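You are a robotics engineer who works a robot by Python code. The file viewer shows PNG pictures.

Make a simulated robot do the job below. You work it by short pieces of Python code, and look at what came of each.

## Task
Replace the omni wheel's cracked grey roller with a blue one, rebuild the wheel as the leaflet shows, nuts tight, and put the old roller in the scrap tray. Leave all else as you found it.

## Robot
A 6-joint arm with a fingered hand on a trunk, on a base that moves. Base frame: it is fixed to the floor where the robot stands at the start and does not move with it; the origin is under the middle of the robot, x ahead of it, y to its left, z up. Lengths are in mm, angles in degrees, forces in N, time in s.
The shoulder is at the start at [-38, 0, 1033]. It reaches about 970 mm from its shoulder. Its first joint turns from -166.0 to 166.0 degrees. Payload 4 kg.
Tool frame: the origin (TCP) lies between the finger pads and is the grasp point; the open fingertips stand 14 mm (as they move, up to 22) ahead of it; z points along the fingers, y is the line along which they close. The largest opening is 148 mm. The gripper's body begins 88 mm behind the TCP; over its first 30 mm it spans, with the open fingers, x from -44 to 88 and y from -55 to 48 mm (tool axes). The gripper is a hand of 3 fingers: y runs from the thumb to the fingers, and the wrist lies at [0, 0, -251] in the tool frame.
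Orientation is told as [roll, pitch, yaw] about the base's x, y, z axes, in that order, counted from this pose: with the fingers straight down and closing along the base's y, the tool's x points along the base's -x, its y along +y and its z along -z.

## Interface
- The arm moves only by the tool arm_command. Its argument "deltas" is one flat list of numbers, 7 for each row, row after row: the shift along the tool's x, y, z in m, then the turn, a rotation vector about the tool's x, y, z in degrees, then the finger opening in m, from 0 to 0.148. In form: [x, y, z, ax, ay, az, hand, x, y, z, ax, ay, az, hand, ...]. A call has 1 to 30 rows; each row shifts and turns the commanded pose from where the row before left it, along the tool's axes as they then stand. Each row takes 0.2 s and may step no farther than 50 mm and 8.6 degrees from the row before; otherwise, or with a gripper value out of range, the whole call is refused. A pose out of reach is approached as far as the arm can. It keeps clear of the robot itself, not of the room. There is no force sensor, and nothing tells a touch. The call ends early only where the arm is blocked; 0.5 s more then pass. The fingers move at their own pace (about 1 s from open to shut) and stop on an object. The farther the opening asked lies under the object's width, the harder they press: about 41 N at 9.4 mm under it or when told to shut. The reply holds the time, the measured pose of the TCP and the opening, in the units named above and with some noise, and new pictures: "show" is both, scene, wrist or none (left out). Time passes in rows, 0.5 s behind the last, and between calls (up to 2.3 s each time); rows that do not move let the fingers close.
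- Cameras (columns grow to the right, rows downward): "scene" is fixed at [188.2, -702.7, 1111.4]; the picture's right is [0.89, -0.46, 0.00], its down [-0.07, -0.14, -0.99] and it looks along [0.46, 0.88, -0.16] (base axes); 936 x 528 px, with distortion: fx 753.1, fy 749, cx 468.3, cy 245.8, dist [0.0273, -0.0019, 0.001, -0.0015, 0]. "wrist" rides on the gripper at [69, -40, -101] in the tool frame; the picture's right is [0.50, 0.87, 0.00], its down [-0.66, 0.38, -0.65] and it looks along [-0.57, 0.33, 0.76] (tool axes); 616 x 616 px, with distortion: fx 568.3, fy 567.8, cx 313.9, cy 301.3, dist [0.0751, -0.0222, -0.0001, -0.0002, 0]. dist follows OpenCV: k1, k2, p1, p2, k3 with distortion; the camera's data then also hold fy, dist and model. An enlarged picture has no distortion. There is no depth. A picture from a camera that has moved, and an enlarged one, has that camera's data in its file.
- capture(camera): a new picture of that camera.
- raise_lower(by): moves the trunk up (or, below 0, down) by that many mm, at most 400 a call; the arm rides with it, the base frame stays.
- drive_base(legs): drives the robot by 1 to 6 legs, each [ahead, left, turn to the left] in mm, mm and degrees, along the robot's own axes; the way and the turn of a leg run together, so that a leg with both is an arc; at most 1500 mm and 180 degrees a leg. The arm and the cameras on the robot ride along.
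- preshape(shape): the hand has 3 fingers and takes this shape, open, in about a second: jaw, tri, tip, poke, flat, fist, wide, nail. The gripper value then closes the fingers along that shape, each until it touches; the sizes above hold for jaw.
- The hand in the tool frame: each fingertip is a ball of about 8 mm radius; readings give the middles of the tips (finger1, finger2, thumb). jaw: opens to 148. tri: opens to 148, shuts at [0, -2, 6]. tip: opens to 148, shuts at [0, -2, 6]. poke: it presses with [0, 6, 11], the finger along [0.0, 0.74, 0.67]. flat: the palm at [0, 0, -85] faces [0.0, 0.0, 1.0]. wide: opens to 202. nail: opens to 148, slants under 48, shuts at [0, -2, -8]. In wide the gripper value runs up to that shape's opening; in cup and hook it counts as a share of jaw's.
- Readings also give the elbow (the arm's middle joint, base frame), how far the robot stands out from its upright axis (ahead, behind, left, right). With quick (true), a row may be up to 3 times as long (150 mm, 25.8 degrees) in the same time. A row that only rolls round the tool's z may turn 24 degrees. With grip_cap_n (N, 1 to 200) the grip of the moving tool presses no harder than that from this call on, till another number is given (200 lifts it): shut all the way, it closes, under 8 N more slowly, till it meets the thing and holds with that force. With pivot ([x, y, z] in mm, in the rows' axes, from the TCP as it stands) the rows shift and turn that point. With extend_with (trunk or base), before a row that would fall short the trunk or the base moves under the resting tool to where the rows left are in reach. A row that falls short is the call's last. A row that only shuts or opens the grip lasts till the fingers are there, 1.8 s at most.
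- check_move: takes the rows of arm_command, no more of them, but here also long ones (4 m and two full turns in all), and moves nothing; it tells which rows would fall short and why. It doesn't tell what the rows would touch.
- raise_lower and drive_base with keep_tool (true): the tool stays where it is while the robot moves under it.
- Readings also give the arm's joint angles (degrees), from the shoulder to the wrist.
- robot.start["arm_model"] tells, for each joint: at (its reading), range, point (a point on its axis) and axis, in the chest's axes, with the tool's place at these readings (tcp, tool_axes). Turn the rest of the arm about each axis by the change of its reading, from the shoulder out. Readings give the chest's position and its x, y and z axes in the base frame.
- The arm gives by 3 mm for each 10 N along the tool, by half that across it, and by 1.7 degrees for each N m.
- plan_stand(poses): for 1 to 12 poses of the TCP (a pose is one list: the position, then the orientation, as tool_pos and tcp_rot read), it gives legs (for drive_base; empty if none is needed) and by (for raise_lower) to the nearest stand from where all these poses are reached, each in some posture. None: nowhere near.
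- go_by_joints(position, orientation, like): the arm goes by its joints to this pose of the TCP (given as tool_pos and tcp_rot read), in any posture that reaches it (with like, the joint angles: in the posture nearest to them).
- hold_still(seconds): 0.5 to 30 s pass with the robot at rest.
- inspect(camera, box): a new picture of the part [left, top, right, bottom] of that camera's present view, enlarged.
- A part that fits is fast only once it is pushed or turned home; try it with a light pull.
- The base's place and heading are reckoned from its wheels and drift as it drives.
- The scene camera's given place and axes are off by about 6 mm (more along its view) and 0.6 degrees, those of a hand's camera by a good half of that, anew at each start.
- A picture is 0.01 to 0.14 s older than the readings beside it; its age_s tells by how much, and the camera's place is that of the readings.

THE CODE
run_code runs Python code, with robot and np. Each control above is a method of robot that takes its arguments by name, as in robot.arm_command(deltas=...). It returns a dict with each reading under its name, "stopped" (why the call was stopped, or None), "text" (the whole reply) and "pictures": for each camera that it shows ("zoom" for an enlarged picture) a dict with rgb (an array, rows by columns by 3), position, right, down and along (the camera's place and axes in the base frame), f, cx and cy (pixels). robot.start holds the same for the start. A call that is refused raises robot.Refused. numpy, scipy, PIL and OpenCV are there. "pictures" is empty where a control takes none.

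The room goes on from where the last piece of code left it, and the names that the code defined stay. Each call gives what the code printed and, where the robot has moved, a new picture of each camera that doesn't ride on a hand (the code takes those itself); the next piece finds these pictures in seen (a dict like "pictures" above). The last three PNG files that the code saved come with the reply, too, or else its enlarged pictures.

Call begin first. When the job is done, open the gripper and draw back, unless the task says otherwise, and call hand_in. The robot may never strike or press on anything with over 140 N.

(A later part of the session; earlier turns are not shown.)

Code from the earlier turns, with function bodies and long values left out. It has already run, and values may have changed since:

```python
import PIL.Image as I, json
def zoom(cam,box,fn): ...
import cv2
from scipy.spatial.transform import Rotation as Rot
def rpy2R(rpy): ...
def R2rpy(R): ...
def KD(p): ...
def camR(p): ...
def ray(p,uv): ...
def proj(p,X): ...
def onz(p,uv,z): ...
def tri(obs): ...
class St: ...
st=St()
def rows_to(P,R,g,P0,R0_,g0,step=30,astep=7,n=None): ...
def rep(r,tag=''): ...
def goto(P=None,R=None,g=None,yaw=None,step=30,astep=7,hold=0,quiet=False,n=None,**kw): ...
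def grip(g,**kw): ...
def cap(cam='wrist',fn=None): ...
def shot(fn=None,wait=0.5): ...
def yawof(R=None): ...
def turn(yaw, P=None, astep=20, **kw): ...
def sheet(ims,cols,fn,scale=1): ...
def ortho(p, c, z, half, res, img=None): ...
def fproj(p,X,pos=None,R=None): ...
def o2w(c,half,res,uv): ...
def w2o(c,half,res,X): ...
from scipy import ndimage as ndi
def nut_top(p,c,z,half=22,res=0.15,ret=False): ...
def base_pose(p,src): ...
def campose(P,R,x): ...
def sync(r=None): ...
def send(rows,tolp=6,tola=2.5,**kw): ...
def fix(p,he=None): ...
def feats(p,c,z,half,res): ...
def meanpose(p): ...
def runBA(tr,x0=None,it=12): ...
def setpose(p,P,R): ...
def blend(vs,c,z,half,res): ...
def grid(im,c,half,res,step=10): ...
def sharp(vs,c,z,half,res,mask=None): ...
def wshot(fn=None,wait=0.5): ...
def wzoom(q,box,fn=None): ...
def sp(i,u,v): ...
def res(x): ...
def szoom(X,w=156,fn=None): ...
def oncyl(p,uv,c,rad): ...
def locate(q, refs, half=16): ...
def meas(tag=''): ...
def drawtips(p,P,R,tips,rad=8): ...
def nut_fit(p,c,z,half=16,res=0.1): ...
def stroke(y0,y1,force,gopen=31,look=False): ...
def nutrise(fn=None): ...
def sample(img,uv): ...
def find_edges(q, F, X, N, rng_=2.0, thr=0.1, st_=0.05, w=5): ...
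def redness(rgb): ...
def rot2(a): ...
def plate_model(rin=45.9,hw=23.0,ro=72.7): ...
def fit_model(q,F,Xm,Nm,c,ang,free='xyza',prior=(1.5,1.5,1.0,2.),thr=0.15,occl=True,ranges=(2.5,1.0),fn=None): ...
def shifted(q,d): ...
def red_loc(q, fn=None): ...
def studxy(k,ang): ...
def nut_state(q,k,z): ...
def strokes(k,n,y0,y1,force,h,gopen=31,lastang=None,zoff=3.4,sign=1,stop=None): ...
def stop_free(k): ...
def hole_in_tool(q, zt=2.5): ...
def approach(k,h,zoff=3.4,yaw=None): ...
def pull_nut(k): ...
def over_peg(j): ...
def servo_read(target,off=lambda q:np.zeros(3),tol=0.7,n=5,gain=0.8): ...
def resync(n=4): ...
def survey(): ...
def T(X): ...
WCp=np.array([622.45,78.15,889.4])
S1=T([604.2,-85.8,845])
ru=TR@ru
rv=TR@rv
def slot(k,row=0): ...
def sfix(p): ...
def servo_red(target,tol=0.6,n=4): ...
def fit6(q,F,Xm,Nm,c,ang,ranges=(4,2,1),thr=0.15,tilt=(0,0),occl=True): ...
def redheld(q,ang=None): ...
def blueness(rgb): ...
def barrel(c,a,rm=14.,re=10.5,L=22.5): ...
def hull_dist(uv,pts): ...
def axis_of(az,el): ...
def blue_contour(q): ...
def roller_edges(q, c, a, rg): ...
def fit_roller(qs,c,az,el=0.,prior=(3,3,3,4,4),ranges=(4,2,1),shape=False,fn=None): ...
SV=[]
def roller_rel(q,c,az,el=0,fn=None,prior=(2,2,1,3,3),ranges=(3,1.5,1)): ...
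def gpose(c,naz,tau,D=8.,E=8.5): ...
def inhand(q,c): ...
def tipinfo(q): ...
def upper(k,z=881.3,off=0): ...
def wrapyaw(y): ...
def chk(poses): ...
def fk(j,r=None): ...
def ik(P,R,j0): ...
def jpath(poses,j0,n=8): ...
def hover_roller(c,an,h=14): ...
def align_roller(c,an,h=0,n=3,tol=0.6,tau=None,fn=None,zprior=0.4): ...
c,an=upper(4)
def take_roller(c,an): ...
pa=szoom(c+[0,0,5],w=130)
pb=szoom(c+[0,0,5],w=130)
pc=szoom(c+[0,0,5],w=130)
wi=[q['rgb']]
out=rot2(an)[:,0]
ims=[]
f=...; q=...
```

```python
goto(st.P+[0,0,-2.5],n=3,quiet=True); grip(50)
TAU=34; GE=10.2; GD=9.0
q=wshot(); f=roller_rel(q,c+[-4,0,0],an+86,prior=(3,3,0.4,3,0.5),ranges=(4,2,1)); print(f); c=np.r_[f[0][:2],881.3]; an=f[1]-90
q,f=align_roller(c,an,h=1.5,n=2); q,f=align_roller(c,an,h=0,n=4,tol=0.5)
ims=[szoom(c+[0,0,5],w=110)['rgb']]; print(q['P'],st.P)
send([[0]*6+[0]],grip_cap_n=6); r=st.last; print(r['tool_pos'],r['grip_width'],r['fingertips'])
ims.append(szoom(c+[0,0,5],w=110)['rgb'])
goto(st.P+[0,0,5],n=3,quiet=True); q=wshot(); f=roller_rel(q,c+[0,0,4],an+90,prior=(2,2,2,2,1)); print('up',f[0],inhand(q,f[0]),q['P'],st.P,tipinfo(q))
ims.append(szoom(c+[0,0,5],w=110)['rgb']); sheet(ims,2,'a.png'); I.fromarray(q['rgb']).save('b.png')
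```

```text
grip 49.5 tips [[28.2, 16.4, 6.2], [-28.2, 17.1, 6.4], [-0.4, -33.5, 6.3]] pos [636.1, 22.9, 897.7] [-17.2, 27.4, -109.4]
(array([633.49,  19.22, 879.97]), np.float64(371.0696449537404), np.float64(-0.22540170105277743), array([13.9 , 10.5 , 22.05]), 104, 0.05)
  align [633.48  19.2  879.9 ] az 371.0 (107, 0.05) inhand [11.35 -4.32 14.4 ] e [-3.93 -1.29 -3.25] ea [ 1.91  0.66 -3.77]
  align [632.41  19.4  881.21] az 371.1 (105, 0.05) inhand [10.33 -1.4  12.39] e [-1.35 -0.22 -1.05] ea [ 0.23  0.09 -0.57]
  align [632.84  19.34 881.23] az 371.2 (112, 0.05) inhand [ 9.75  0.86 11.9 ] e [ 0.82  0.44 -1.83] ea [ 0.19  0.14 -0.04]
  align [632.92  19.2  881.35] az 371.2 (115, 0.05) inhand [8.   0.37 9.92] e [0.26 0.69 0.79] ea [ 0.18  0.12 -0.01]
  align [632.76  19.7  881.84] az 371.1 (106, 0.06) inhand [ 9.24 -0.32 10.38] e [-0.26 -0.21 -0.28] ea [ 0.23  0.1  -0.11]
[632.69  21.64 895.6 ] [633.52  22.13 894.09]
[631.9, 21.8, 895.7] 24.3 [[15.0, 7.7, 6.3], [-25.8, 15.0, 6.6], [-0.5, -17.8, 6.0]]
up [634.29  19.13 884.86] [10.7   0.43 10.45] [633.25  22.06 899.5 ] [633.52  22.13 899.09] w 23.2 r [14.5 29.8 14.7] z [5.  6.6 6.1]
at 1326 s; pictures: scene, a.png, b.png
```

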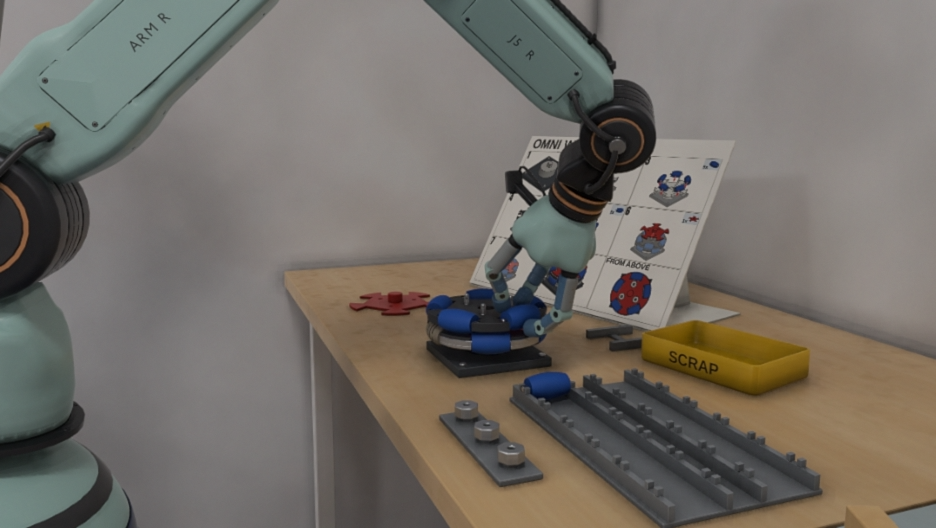

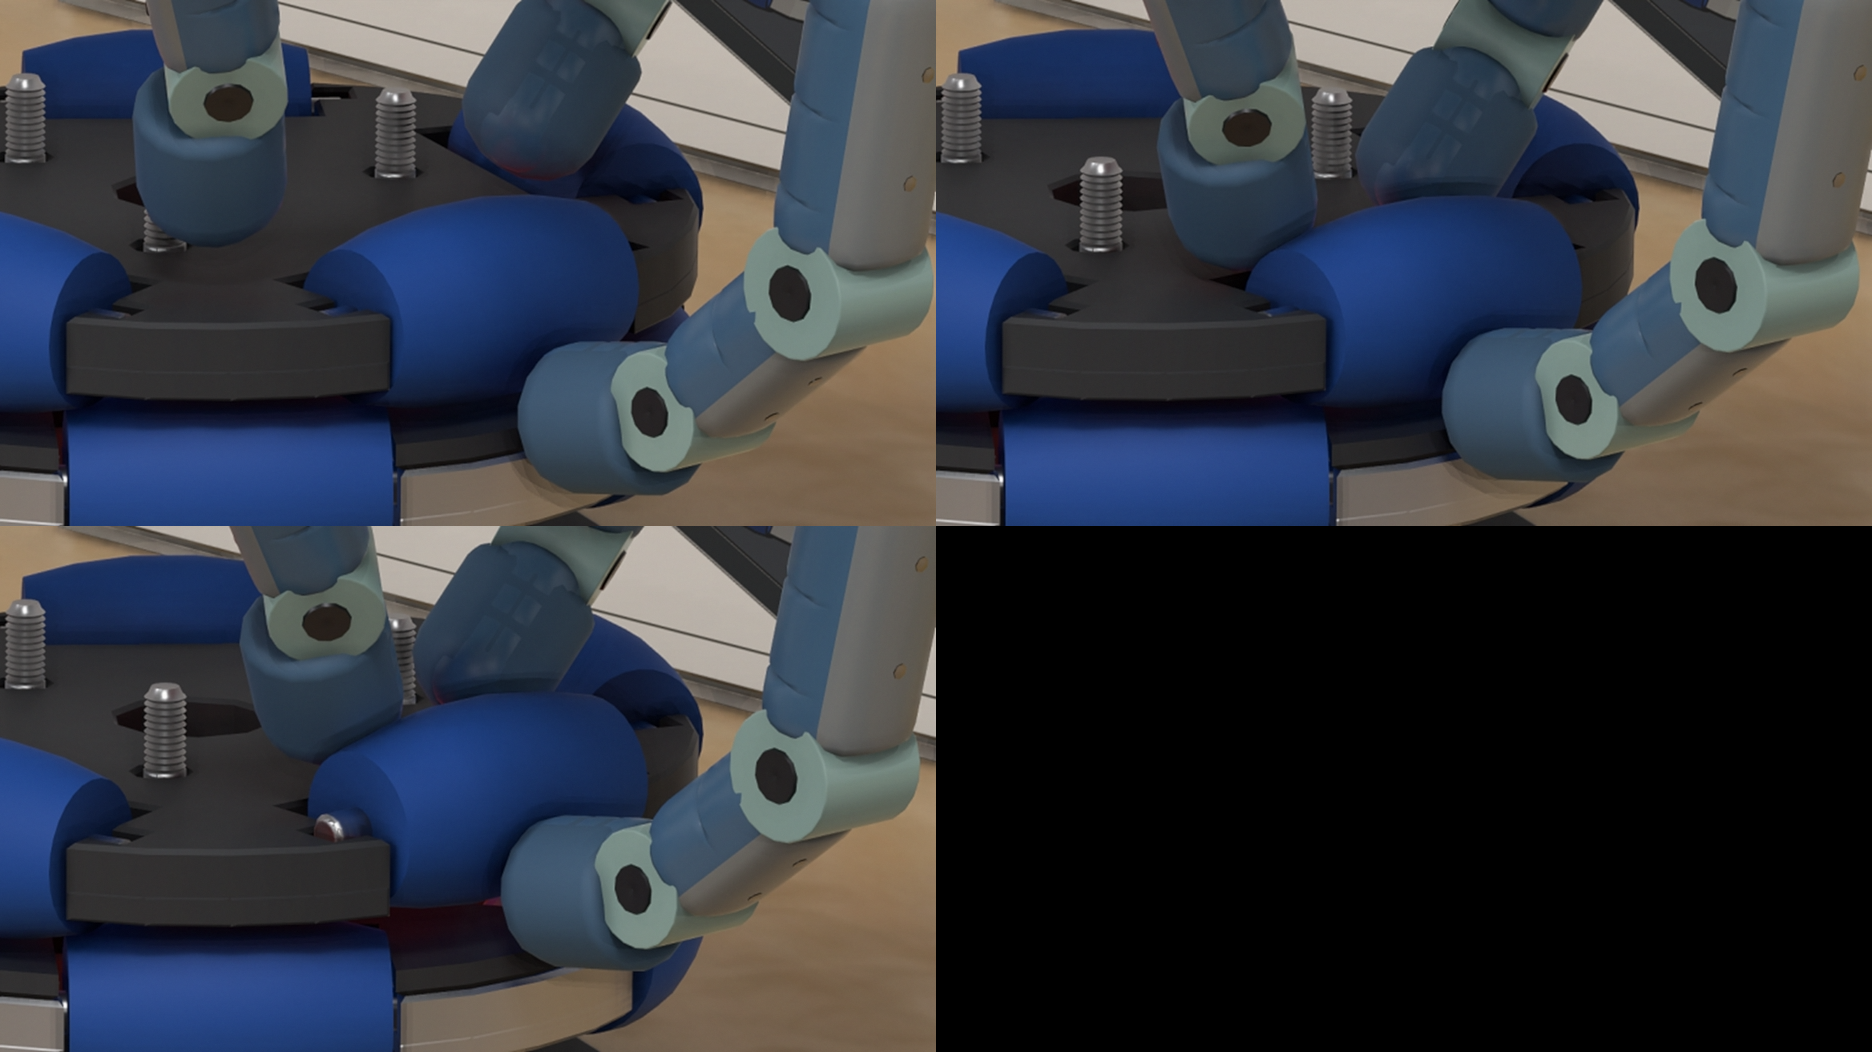

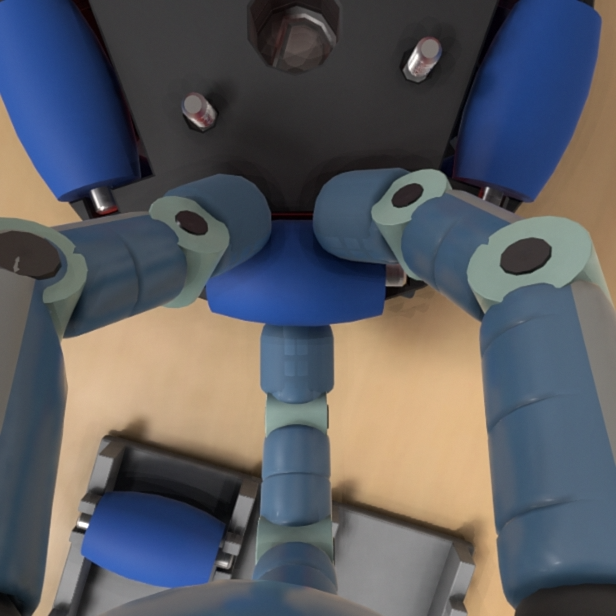

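```python
def held(q,fn=None,pr=(1.5,1.5,1.0,3,3)):
    a=q['R']@st.ha; az=np.degrees(np.arctan2(a[1],a[0])); el=np.degrees(np.arcsin(a[2]))
    f=roller_rel(q,q['P']+q['R']@st.hv,az,el,prior=pr,fn=fn); return f
st.hv=q['R'].T@(f[0]-q['P']); st.ha=q['R'].T@axis_of(f[1],f[2])
goto(st.P+[0,0,8],step=2,quiet=True); goto(st.P+[0,0,20],step=6,quiet=True)
q=wshot(); f=held(q); print(f,inhand(q,f[0]),tipinfo(q))
ps=szoom(f[0],w=110); f2=fit_roller([q,ps],f[0],f[1],f[2],fn='b.png'); print(f2,inhand(q,f2[0]))
def rack_overlay(q,ks=range(6),rows=(0,1),c=None,half=(70,150),res=0.25,z=845):
    c=slot(2.5,0.5) if c is None else c; im=ortho(q,c,z,half,res)
    for row in rows:
        for k in ks:
            for a in (-25.3,25.3):
                for b in (-5.7,5.7):
                    X=slot(k,row)+a*ru+b*rv; pts=w2o(c,half,res,np.array([X+2.5*sa*ru+2*sb*rv for sa,sb in [(1,1),(1,-1),(-1,-1),(-1,1)]]))
                    cv2.polylines(im,[np.round(pts*16).astype(np.int32)],True,(0,255,0),1,cv2.LINE_AA,4)
    return im
sheet([rack_overlay(q_) for q_ in SV[:2]],1,'a.png')
```

```text
(array([634.83,  18.95, 913.14]), np.float64(11.179168346753478), np.float64(0.4136360725683801), array([13.9 , 10.5 , 22.05]), 64, 0.04) [10.83  0.8  10.7 ] w 23.4 r [14.9 29.  15.4] z [6.1 5.5 5.1]
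(array([634.18,  18.85, 913.02]), np.float64(10.913855197140254), np.float64(1.3030281215637027), array([13.9 , 10.5 , 22.05]), 120, 0.09) [10.87  0.14 10.81]
at 1329 s; pictures: scene, b.png, a.png
```

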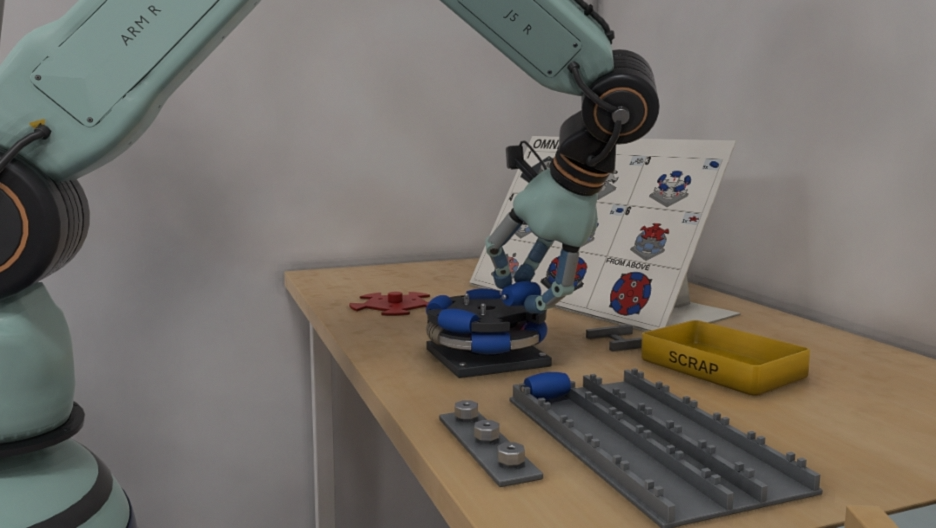

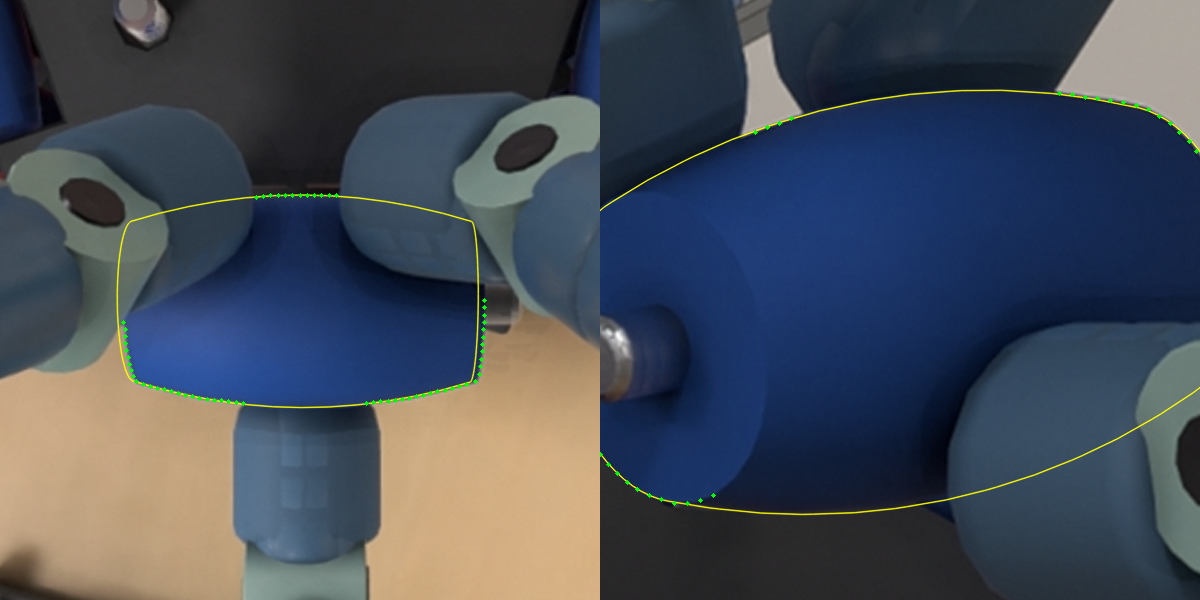

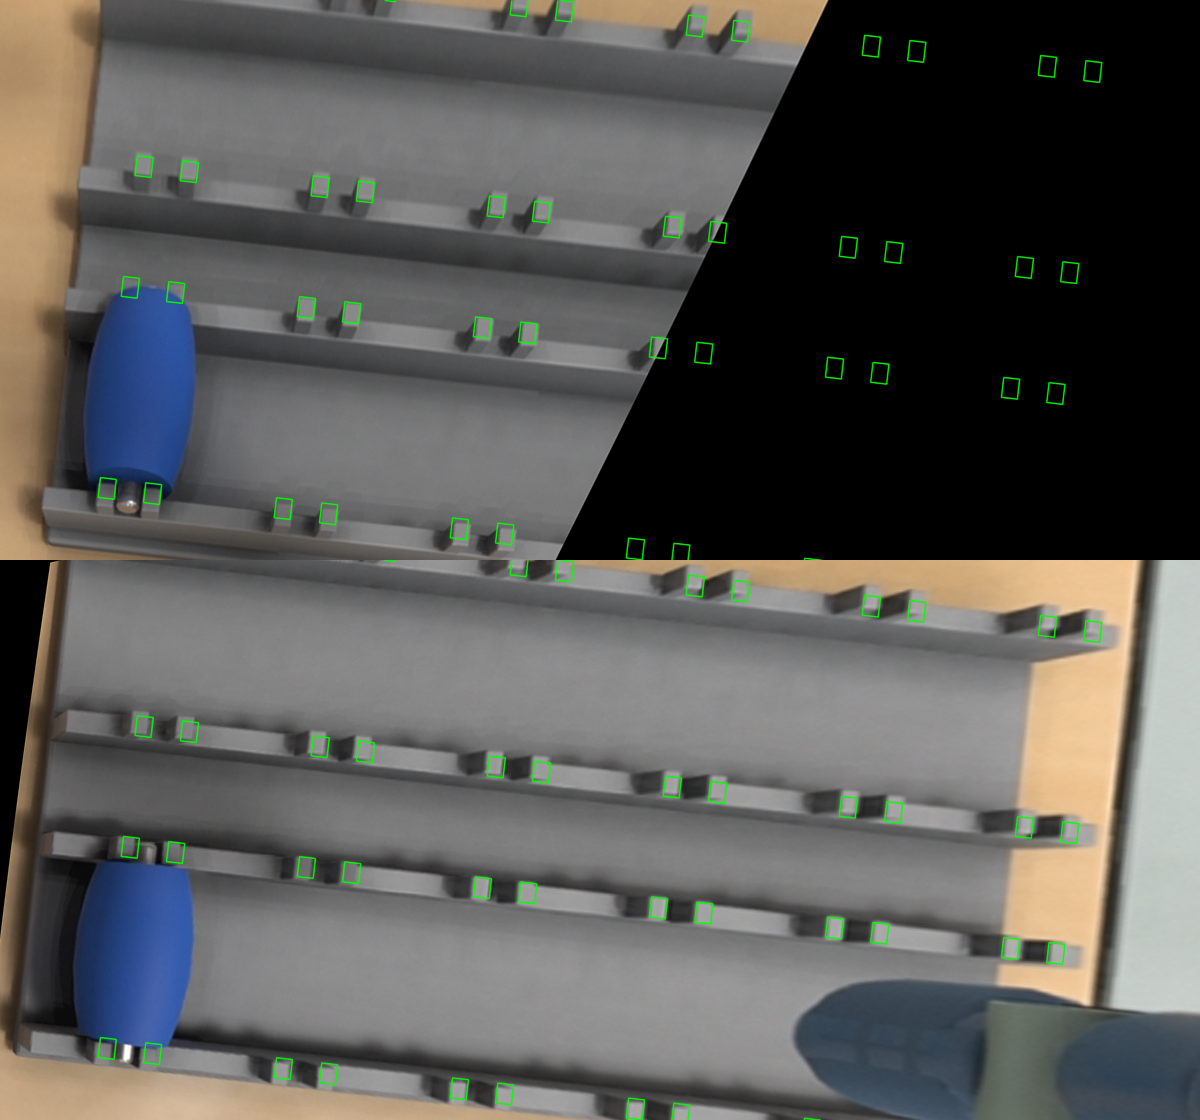

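```python
def place_pose(c,naz,tau):
    _,R=gpose(c,naz,-tau); aw=R@st.ha; ad=rot2(naz-90)[:,0]; ad=ad*np.sign(ad@aw)
    R=Rot.from_rotvec(np.cross(aw,ad)).as_matrix()@R; return np.array(c,float)-R@st.hv,R
def update_held(q,**kw):
    f=held(q,**kw); st.hv=q['R'].T@(f[0]-q['P']); st.ha=q['R'].T@axis_of(f[1],f[2]); return f
def servo_roller(c,naz,tau,n=4,tol=0.5,loc=None):
    for i in range(n):
        q=wshot()
        if loc: q=loc(q)
        f=held(q); v=q['R'].T@(f[0]-q['P']); P,R=place_pose(c,naz,tau); e=np.array(c)-(q['P']+q['R']@st.hv); ea=Rot.from_matrix(R@q['R'].T).as_rotvec(degrees=True)
        print('  roller',q['P']+q['R']@st.hv,'e',e,'ea',ea,'shift in hand',v-st.hv,'az %.1f el %.1f'%f[1:3])
        if np.linalg.norm(e[:2])<tol and abs(e[2])<1.0 and np.linalg.norm(ea)<0.7: break
        dR=Rot.from_rotvec(ea*(0.8 if np.linalg.norm(ea)>0.5 else 0),degrees=True).as_matrix()
        goto(st.P+0.85*e+(st.R@st.hv-dR@st.R@st.hv),R=dR@st.R,step=3,quiet=True)
    return q
st.hv=q['R'].T@(f[0]-q['P']); st.ha=q['R'].T@axis_of(f[1],f[2])
RAZ=np.degrees(np.arctan2(-rv[1],-rv[0])); print(RAZ)
tg=slot(2,0)-[0,0,4]
P,R=place_pose(tg+[0,0,80],RAZ,14); goto(P,R=R,step=15,astep=4,quiet=True)
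P,R=place_pose(tg+[0,0,24],RAZ,14); goto(P,step=12,quiet=True)
q=servo_roller(tg+[0,0,22],RAZ,14)
I.fromarray(q['rgb']).save('b.png'); I.fromarray(rack_overlay(q,c=slot(2),half=(45,100),res=0.2)).save('a.png')
```

```text
83.46
  roller [ 590.43 -176.69  866.38] e [ 1.52  0.82 -3.38] ea [ 0.01 -0.36 -0.07] shift in hand [-0.09  0.04  0.19] az -6.3 el -0.9
  roller [ 593.18 -174.87  863.84] e [-1.23 -1.01 -0.84] ea [ 0.02 -0.37 -0.09] shift in hand [-0.01  0.    0.08] az -6.2 el -0.8
  roller [ 591.01 -176.55  861.89] e [0.94 0.68 1.11] ea [ 0.01 -0.37 -0.06] shift in hand [-0.06  0.02  0.15] az -6.4 el -1.0
  roller [ 591.22 -174.47  862.83] e [ 0.73 -1.4   0.17] ea [ 0.   -0.38 -0.05] shift in hand [-0.06  0.01  0.14] az -6.4 el -1.0
at 1338 s; pictures: scene, b.png, a.png
```

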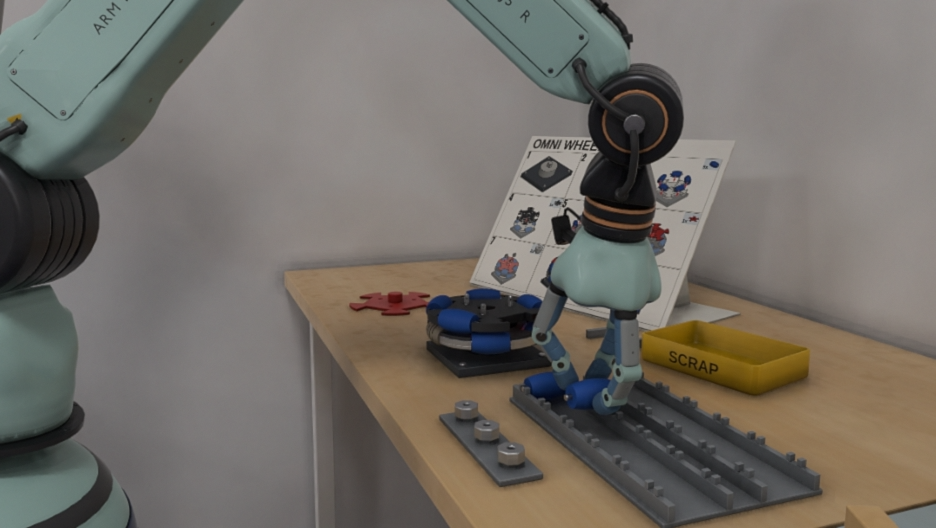

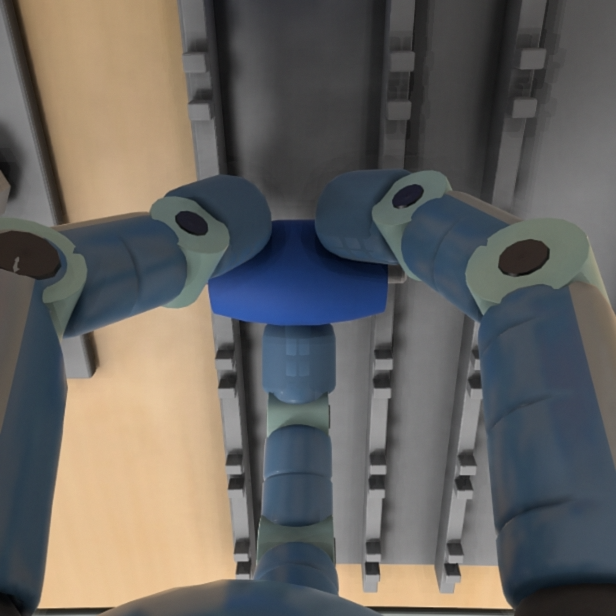

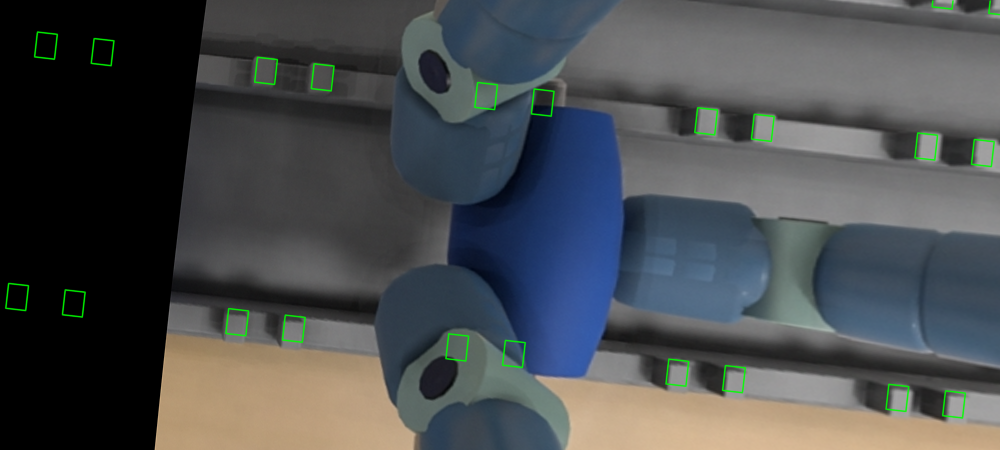

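```python
def rack_model():
    X=[];N=[]
    for k in range(6):
        for a in (-25.3,25.3,55.7):
            for b in (-5.7,5.7):
                c=np.array([a,-(k*44.3+b),0])
                for t in (-1.2,1.2):
                    for s in (1,-1): X.append(c+[t,2.0*s,0]);N.append([0,s,0])
                for s in (1,-1): X.append(c+[2.5*s,0,0]);N.append([s,0,0])
    return np.array(X,float),np.array(N,float)
KM=rack_model()
def greyF(rgb):
    f=rgb.astype(np.float32); g=np.log(f.mean(2)+8); sat=(f.max(2)-f.min(2))/(f.max(2)+5); bad=ndi.binary_dilation((sat>0.13)&(f[...,2]>f[...,0]*1.08)|((f[...,1]>f[...,0]*1.08)&(sat>0.08)),iterations=2); g[bad]=np.nan; return g
def rack_loc(q,verbose=False):
    f=fit_model(q,greyF(q['rgb']),*KM,S1,RAZ-90,prior=(1,1,0.6,0.15),thr=0.08,occl=False,ranges=(1.8,0.9))
    if verbose: print(f)
    return shifted(q,S1-f[0]) if f else q
for q_ in SV: rack_loc(q_,True)
prev=None
for d in [(0,0,0),(0,0,-1),(0,0,-1),(0,0,-1),(0.5,0,0),(0.5,0,0),(0.5,0,0),(-0.5,0,0),(-0.5,0,0),(-0.5,0,0),(0,0.5,0),(0,0.5,0),(0,0.5,0),(0,-0.5,0),(0,-0.5,0),(0,-0.5,0),(0,0,3),(0,0,-3),(0,0,3)]:
    goto(st.P+d,quiet=True); q=wshot(); ql=rack_loc(q); print(d,'moved',None if prev is None else ql['P']-prev,'true-cmd',ql['P']-st.P,'read-true',q['P']-ql['P']); prev=ql['P']
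```

```text
(array([600.65, -87.6 , 846.57]), np.float64(-6.36862196146926), 87, 0.1280279422435335)
(array([602.28, -86.08, 846.42]), np.float64(-6.40794465687822), 151, 0.18864693469783844)
(array([603.79, -88.06, 845.94]), np.float64(-6.543279933200691), 61, 0.15633951562564663)
(0, 0, 0) moved None true-cmd [-1.03  1.08 -1.23] read-true [-0.22  0.43  1.2 ]
(0, 0, -1) moved [ 0.3   0.02 -0.82] true-cmd [-0.72  1.1  -1.05] read-true [-0.22  0.55  1.59]
(0, 0, -1) moved [ 0.45 -1.28 -0.05] true-cmd [-0.27 -0.18 -0.1 ] read-true [-0.16 -0.01  0.59]
(0, 0, -1) moved [-1.06  0.04 -2.43] true-cmd [-1.33 -0.14 -1.53] read-true [-0.78  0.25  1.49]
(0.5, 0, 0) moved [ 0.01 -0.03  0.01] true-cmd [-1.82 -0.17 -1.51] read-true [-0.78  0.28  1.52]
(0.5, 0, 0) moved [ 1.79 -0.52  1.  ] true-cmd [-0.53 -0.7  -0.51] read-true [-0.46  0.61  1.74]
(0.5, 0, 0) moved [0.03 0.   0.01] true-cmd [-1.01 -0.69 -0.51] read-true [-0.48  0.61  1.78]
(-0.5, 0, 0) moved [0.04 0.02 0.03] true-cmd [-0.47 -0.68 -0.48] read-true [-0.52  0.6   1.7 ]
(-0.5, 0, 0) moved [-1.05  0.47  0.79] true-cmd [-1.02 -0.21  0.31] read-true [-0.33  0.06  1.61]
(-0.5, 0, 0) moved [ 0.07 -0.06 -1.21] true-cmd [-0.44 -0.27 -0.9 ] read-true [-0.28  0.02  0.59]
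(0, 0.5, 0) moved [-0.15 -0.04 -0.11] true-cmd [-0.59 -0.81 -1.  ] read-true [-0.18  0.06  0.74]
(0, 0.5, 0) moved [0.15 0.04 0.12] true-cmd [-0.45 -1.27 -0.88] read-true [-0.28  0.02  0.62]
(0, 0.5, 0) moved [-0.2   1.68  0.56] true-cmd [-0.64 -0.09 -0.32] read-true [-1.08 -0.03  0.13]
(0, -0.5, 0) moved [ 0.22 -0.05 -0.06] true-cmd [-0.42  0.37 -0.38] read-true [-1.3   0.02  0.19]
(0, -0.5, 0) moved [-0.18  0.04  0.05] true-cmd [-0.6   0.91 -0.33] read-true [-1.12 -0.02  0.14]
(0, -0.5, 0) moved [-0.07 -0.89 -0.25] true-cmd [-0.68  0.52 -0.58] read-true [-0.83 -0.21  0.78]
(0, 0, 3) moved [-0.34 -0.82  2.94] true-cmd [-1.02 -0.3  -0.64] read-true [-0.18 -0.13  1.42]
(0, 0, -3) moved [-0.02  0.05 -1.88] true-cmd [-1.04 -0.25  0.48] read-true [-0.23 -0.9   1.11]
(0, 0, 3) moved [ 0.62 -0.34  2.34] true-cmd [-0.41 -0.59 -0.18] read-true [-0.23 -0.22  1.35]
at 1355 s; pictures: scene
```

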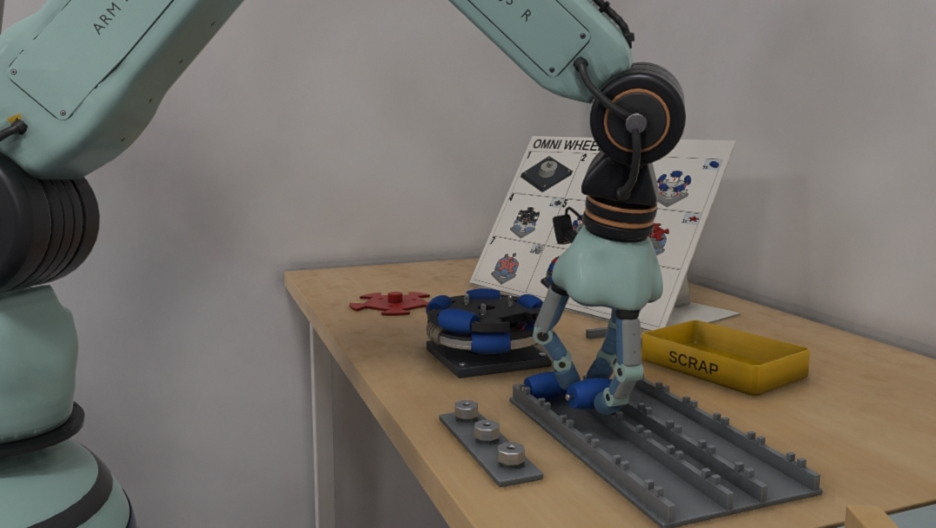

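```python
def rack_loc2(q):
    ql=rack_loc(q); d=ql['P']-q['P']; return shifted(q,np.array([0.7*d[0],0.7*d[1],0]))
def servo_roller(c,naz,tau,n=5,tol=0.55,loc=None,ztol=1.1,gain=0.6):
    for i in range(n):
        q=wshot()
        if loc: q=loc(q)
        f=held(q); v=q['R'].T@(f[0]-q['P']); P,R=place_pose(c,naz,tau); e=np.array(c)-(q['P']+q['R']@st.hv); ea=Rot.from_matrix(R@q['R'].T).as_rotvec(degrees=True)
        print('  roller',q['P']+q['R']@st.hv,'e',e,'ea',ea,'shift in hand',v-st.hv,'az %.1f el %.1f'%f[1:3])
        if (np.abs(e[:2]).max()<tol and abs(e[2])<ztol and np.linalg.norm(ea)<0.8) or i==n-1: break
        dR=Rot.from_rotvec(ea*(0.8 if np.linalg.norm(ea)>0.6 else 0),degrees=True).as_matrix()
        g=np.where(np.abs(e)>2.5,0.9,gain)
        goto(st.P+g*e+(st.R@st.hv-dR@st.R@st.hv),R=dR@st.R,step=3,quiet=True)
    return q,e
q,e=servo_roller(tg+[0,0,19],RAZ,14,loc=rack_loc2)
goto(st.P+[0,0,e[2]-10],step=2.5,quiet=True); q,e=servo_roller(tg+[0,0,9],RAZ,14,loc=rack_loc2)
pa=szoom(tg+[0,0,5],w=156)
assert np.abs(e[:2]).max()<0.9
goto(st.P+[0,0,e[2]-8],step=2,quiet=True); q,e=servo_roller(tg+[0,0,1],RAZ,14,loc=rack_loc2,n=1)
pb=szoom(tg+[0,0,5],w=156); sheet([pa['rgb'],pb['rgb']],1,'a.png')
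```

```text
roller [ 593.08 -177.32  863.61] e [-1.13  1.44 -3.61] ea [ 0.   -0.34 -0.09] shift in hand [-0.06  0.03  0.15] az -6.2 el -0.7
  roller [ 591.2  -175.39  859.27] e [ 0.75 -0.48  0.73] ea [-0.04 -0.35  0.03] shift in hand [-0.   -0.03  0.07] az -6.5 el -0.8
  roller [ 592.63 -176.05  860.14] e [-0.68  0.17 -0.14] ea [-0.07 -0.35 -0.1 ] shift in hand [ 0.02 -0.    0.08] az -6.2 el -0.6
  roller [ 591.09 -176.53  859.29] e [0.87 0.66 0.71] ea [-0.02 -0.34 -0.08] shift in hand [ 0.01 -0.05  0.06] az -6.5 el -1.0
  roller [ 592.63 -177.02  859.87] e [-0.68  1.15  0.13] ea [-0.04 -0.33 -0.07] shift in hand [ 0.01 -0.01  0.08] az -6.3 el -0.8
  roller [ 592.6  -174.55  851.3 ] e [-0.64 -1.33 -1.3 ] ea [ 0.02 -0.25 -0.02] shift in hand [ 0.15 -0.94 -0.14] az -8.8 el 7.7
  roller [ 592.69 -175.67  850.47] e [-0.74 -0.2  -0.47] ea [-0.05 -0.23 -0.04] shift in hand [ 0.24 -1.06 -0.08] az -7.9 el 7.3
  roller [ 591.94 -176.1   849.78] e [0.01 0.22 0.22] ea [ 0.01 -0.33 -0.12] shift in hand [ 0.42 -0.64 -0.05] az -7.7 el 7.3
  roller [ 591.31 -176.63  842.18] e [ 0.64  0.76 -0.18] ea [ 0.02 -0.46 -0.08] shift in hand [ 0.13 -0.33  0.36] az -6.1 el 2.6
at 1365 s; pictures: scene, a.png
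```

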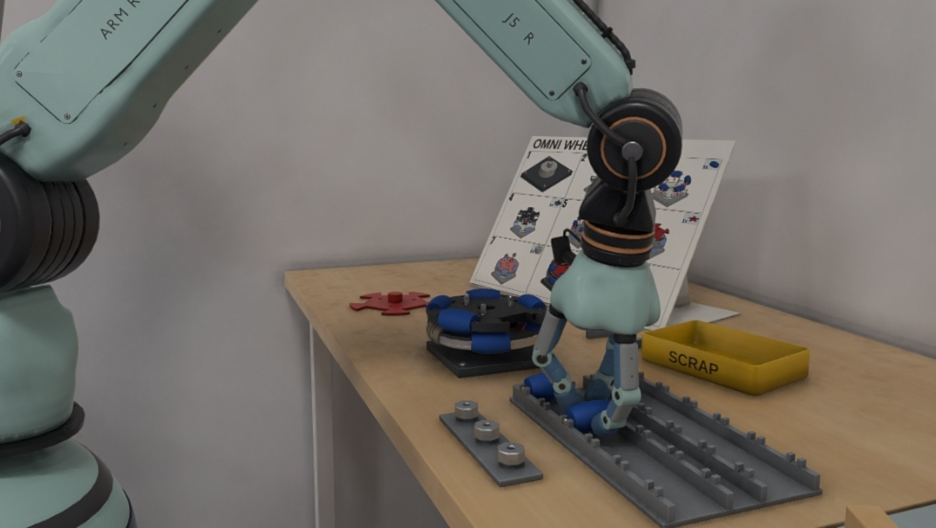

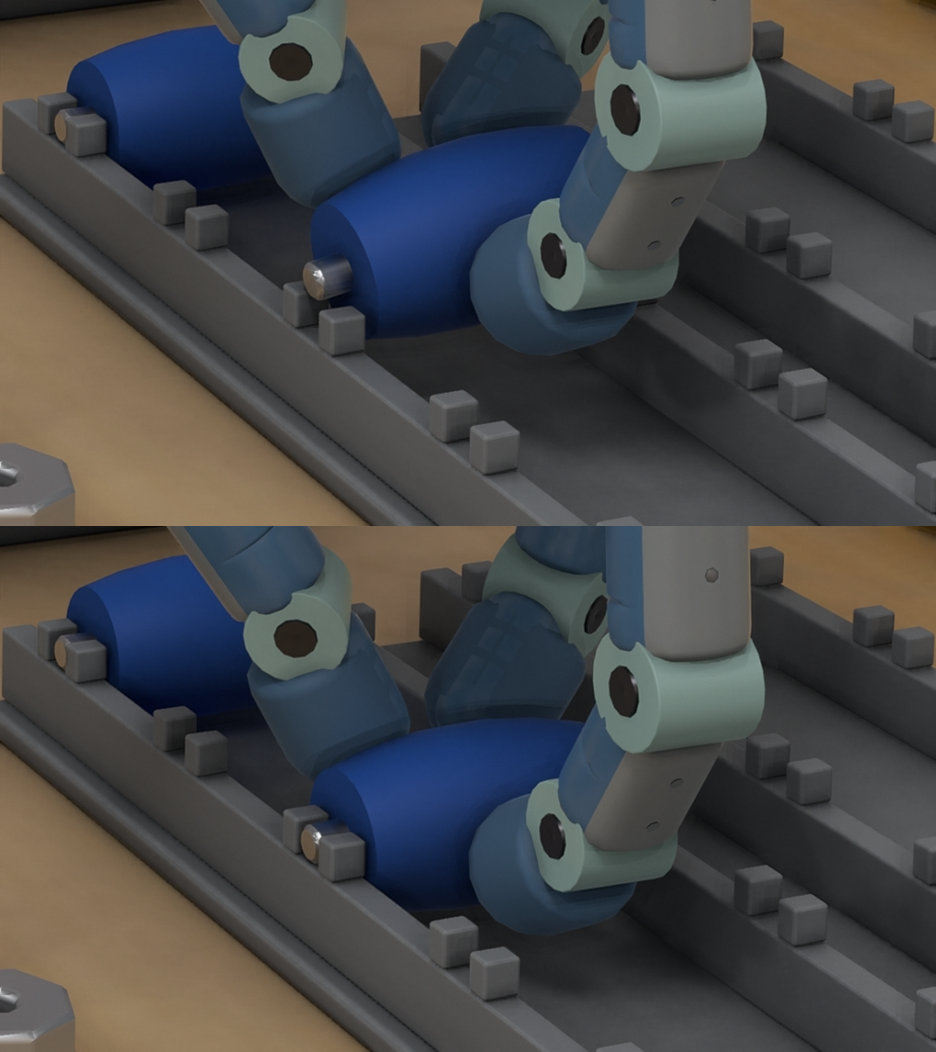

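```python
grip(48); q=wshot(); f=roller_rel(q,tg,RAZ-90,prior=(2,2,1,3,3)); print(f); goto(st.P+[0,0,30],step=10,quiet=True)
pa=szoom(tg+[0,0,5],w=156,fn='a.png')
goto([605,-120,950],R=rpy2R([0,0,-126.5]),quiet=True); st.yaw=-126.5; goto([622,40,945],g=148,quiet=True)
BV=[]
for yaw in [-160,-100,-40,30]:
    a=np.radians(210+yaw); turn(yaw,P=[622.4+22*np.cos(a),78.1+22*np.sin(a),935]); BV.append(wshot())
sheet([p['rgb'] for p in BV],2,'b.png')
for k in range(4):
    an=-7.2+72*k; c=np.r_[WCp[:2],881.3]+61*rot2(an)[:,0]; f=fit_roller(BV,c,an+90); print(k,f[:3],f[4:],np.degrees(np.arctan2(*(f[0]-WCp)[1::-1]))-72*k)
```

```text
grip 48.7 tips [[26.9, 14.8, 5.6], [-28.9, 17.0, 6.1], [0.0, -31.6, 6.1]] pos [592.3, -169.0, 854.9] [-7.7, 11.6, -127.4]
(array([ 590.93, -176.63,  840.98]), np.float64(-6.0092006456145635), np.float64(0.010498762826731123), array([13.9 , 10.5 , 22.05]), 121, 0.06)
0 (array([682.12,  71.16, 881.19]), np.float64(83.26805525426708), np.float64(0.7985115223564031)) (304, 0.15) -6.679255039480462
1 (array([646.88, 133.74, 880.73]), np.float64(154.26955063172548), np.float64(-2.6792464730431926)) (201, 0.22) -5.72705996661395
2 (array([577.52, 120.1 , 881.32]), np.float64(226.6708206490122), np.float64(1.6919361883563586)) (243, 0.17) -7.03902452080456
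3 (array([568.51,  49.23, 880.98]), np.float64(299.32308760202613), np.float64(0.11394641056176251)) (253, 0.12) -367.8017234801399
at 1380 s; pictures: scene, a.png, b.png
```

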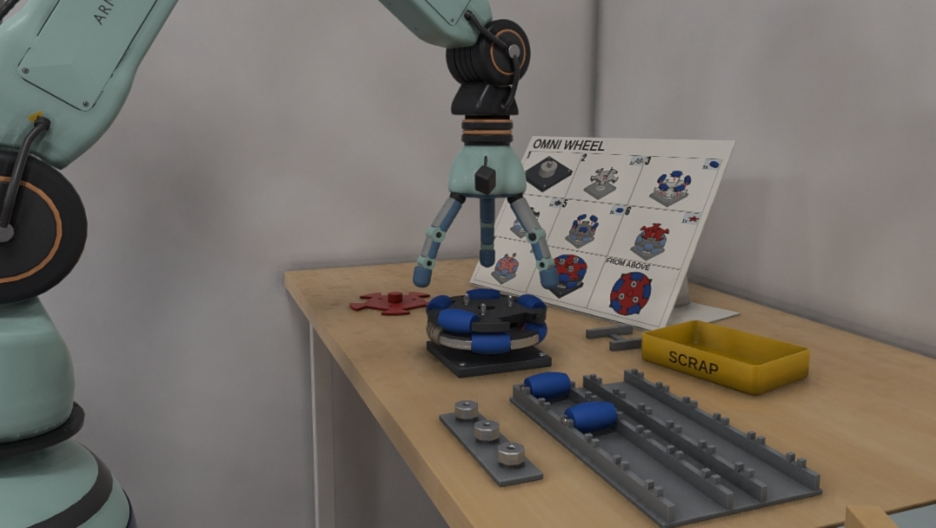

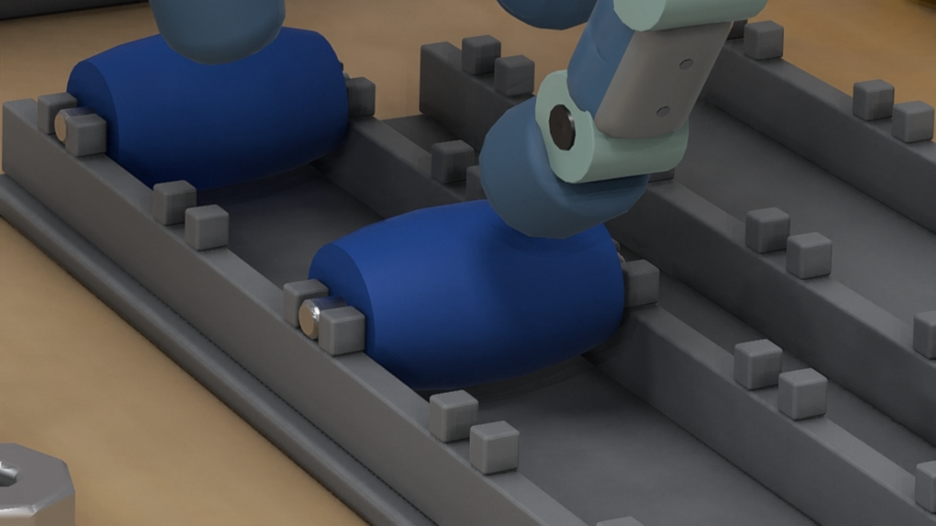

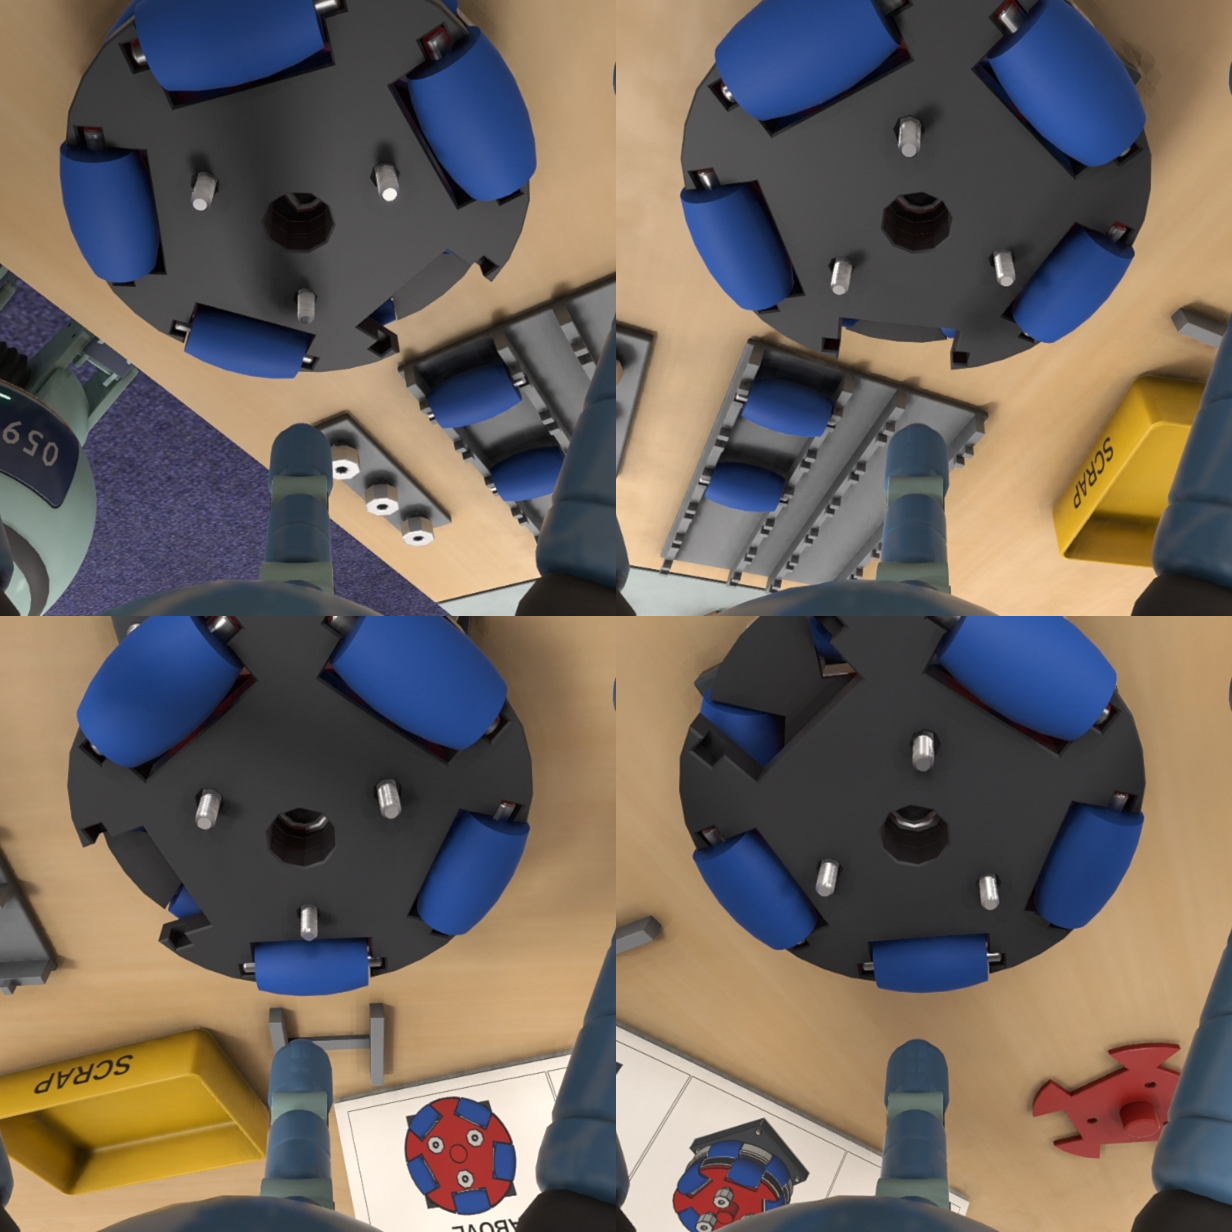

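```python
c=np.array([646.9,133.7,881.2]); an=65.0
turn(35,P=[640,120,950]); grip(50); TAU=34; GE=10.2; GD=9.0
hover_roller(c,an); q,f=align_roller(c,an,h=12,n=2)
q,f=align_roller(c,an,h=1.5,n=2); 
def fine_align(c,an,n=6):
    for i in range(n):
        q=wshot(); f=roller_rel(q,c,an+90,prior=(2,2,0.3,2,0.5)); ih=inhand(q,f[0]); P,R=gpose(f[0],f[1]+90,-TAU,GD,GE); e=P-q['P']; print('  fine',f[0],'az %.1f'%f[1],'inhand',ih,'e',e)
        if abs(ih[0]-GD)<0.9 and abs(ih[1])<0.9 and abs(ih[2]-GE)<0.6: return q,f
        goto(st.P+0.65*e,quiet=True)
    return None
q,f=fine_align(c,an); I.fromarray(q['rgb']).save('c.png')
def take_roller(c,an):
    send([[0]*6+[0]],grip_cap_n=6); r=st.last; print(r['tool_pos'],r['grip_width'],r['fingertips'])
    goto(st.P+[0,0,5],n=3,quiet=True); q=wshot(); f=roller_rel(q,c+[0,0,4.5],an+90,prior=(2,2,1.5,2,1.5)); print('up',f[:3],inhand(q,f[0]),q['P'],st.P,tipinfo(q))
    st.hv=q['R'].T@(f[0]-q['P']); st.ha=q['R'].T@axis_of(f[1],f[2]); return q,f
q,f=take_roller(f[0],f[1]-90); I.fromarray(q['rgb']).save('b.png'); szoom(c+[0,0,5],w=130,fn='a.png');
```

```text
grip 47.2 tips [[22.1, 12.3, 3.7], [-23.3, 13.4, 4.3], [0.7, -30.8, 5.0]] pos [639.0, 120.3, 952.7] [0.1, 0.1, 34.8]
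  align [646.98 134.71 881.81] az 155.1 (88, 0.05) inhand [17.58 -0.45 22.29] e [ 0.53  0.09 -2.83] ea [ 0.07 -0.08  0.27]
  align [646.98 133.37 881.24] az 154.9 (95, 0.05) inhand [15.85 -0.42 19.8 ] e [0.49 0.06 0.2 ] ea [ 0.09 -0.06  0.19]
  align [647.   133.4  881.14] az 155.0 (93, 0.05) inhand [15.93 -0.43 19.87] e [  0.51   0.08 -10.4 ] ea [ 0.09 -0.06  0.25]
  align [646.55 133.16 881.5 ] az 155.0 (91, 0.05) inhand [10.7  -0.45 12.53] e [ 0.44 -0.13 -1.38] ea [ 0.11 -0.08  0.26]
  fine [647.07 133.95 881.51] az 155.1 inhand [10.22 -0.42 11.76] e [ 0.43 -0.08 -1.98]
  fine [646.9  133.48 881.56] az 155.0 inhand [ 9.09  0.5  10.84] e [-0.59 -0.06 -0.58]
  fine [646.9  133.46 881.54] az 155.0 inhand [ 9.08  0.5  10.85] e [-0.59 -0.08 -0.59]
  fine [647.03 133.42 881.09] az 155.0 inhand [ 8.41 -0.49  9.98] e [ 0.29 -0.57  0.5 ]
[644.9, 132.3, 894.4] 27.9 [[15.9, 9.2, 6.1], [-26.1, 14.7, 6.1], [0.1, -20.0, 7.0]]
up (array([647.22, 134.19, 885.05]), np.float64(155.1110184745837), np.float64(-0.4432778404891541)) [ 9.97  0.25 10.36] [646.41 131.88 899.22] [647.   132.   898.49] w 26.3 r [16.5 28.  15.7] z [4.4 5.7 4.9]
at 1398 s; pictures: scene, c.png, b.png, a.png
```

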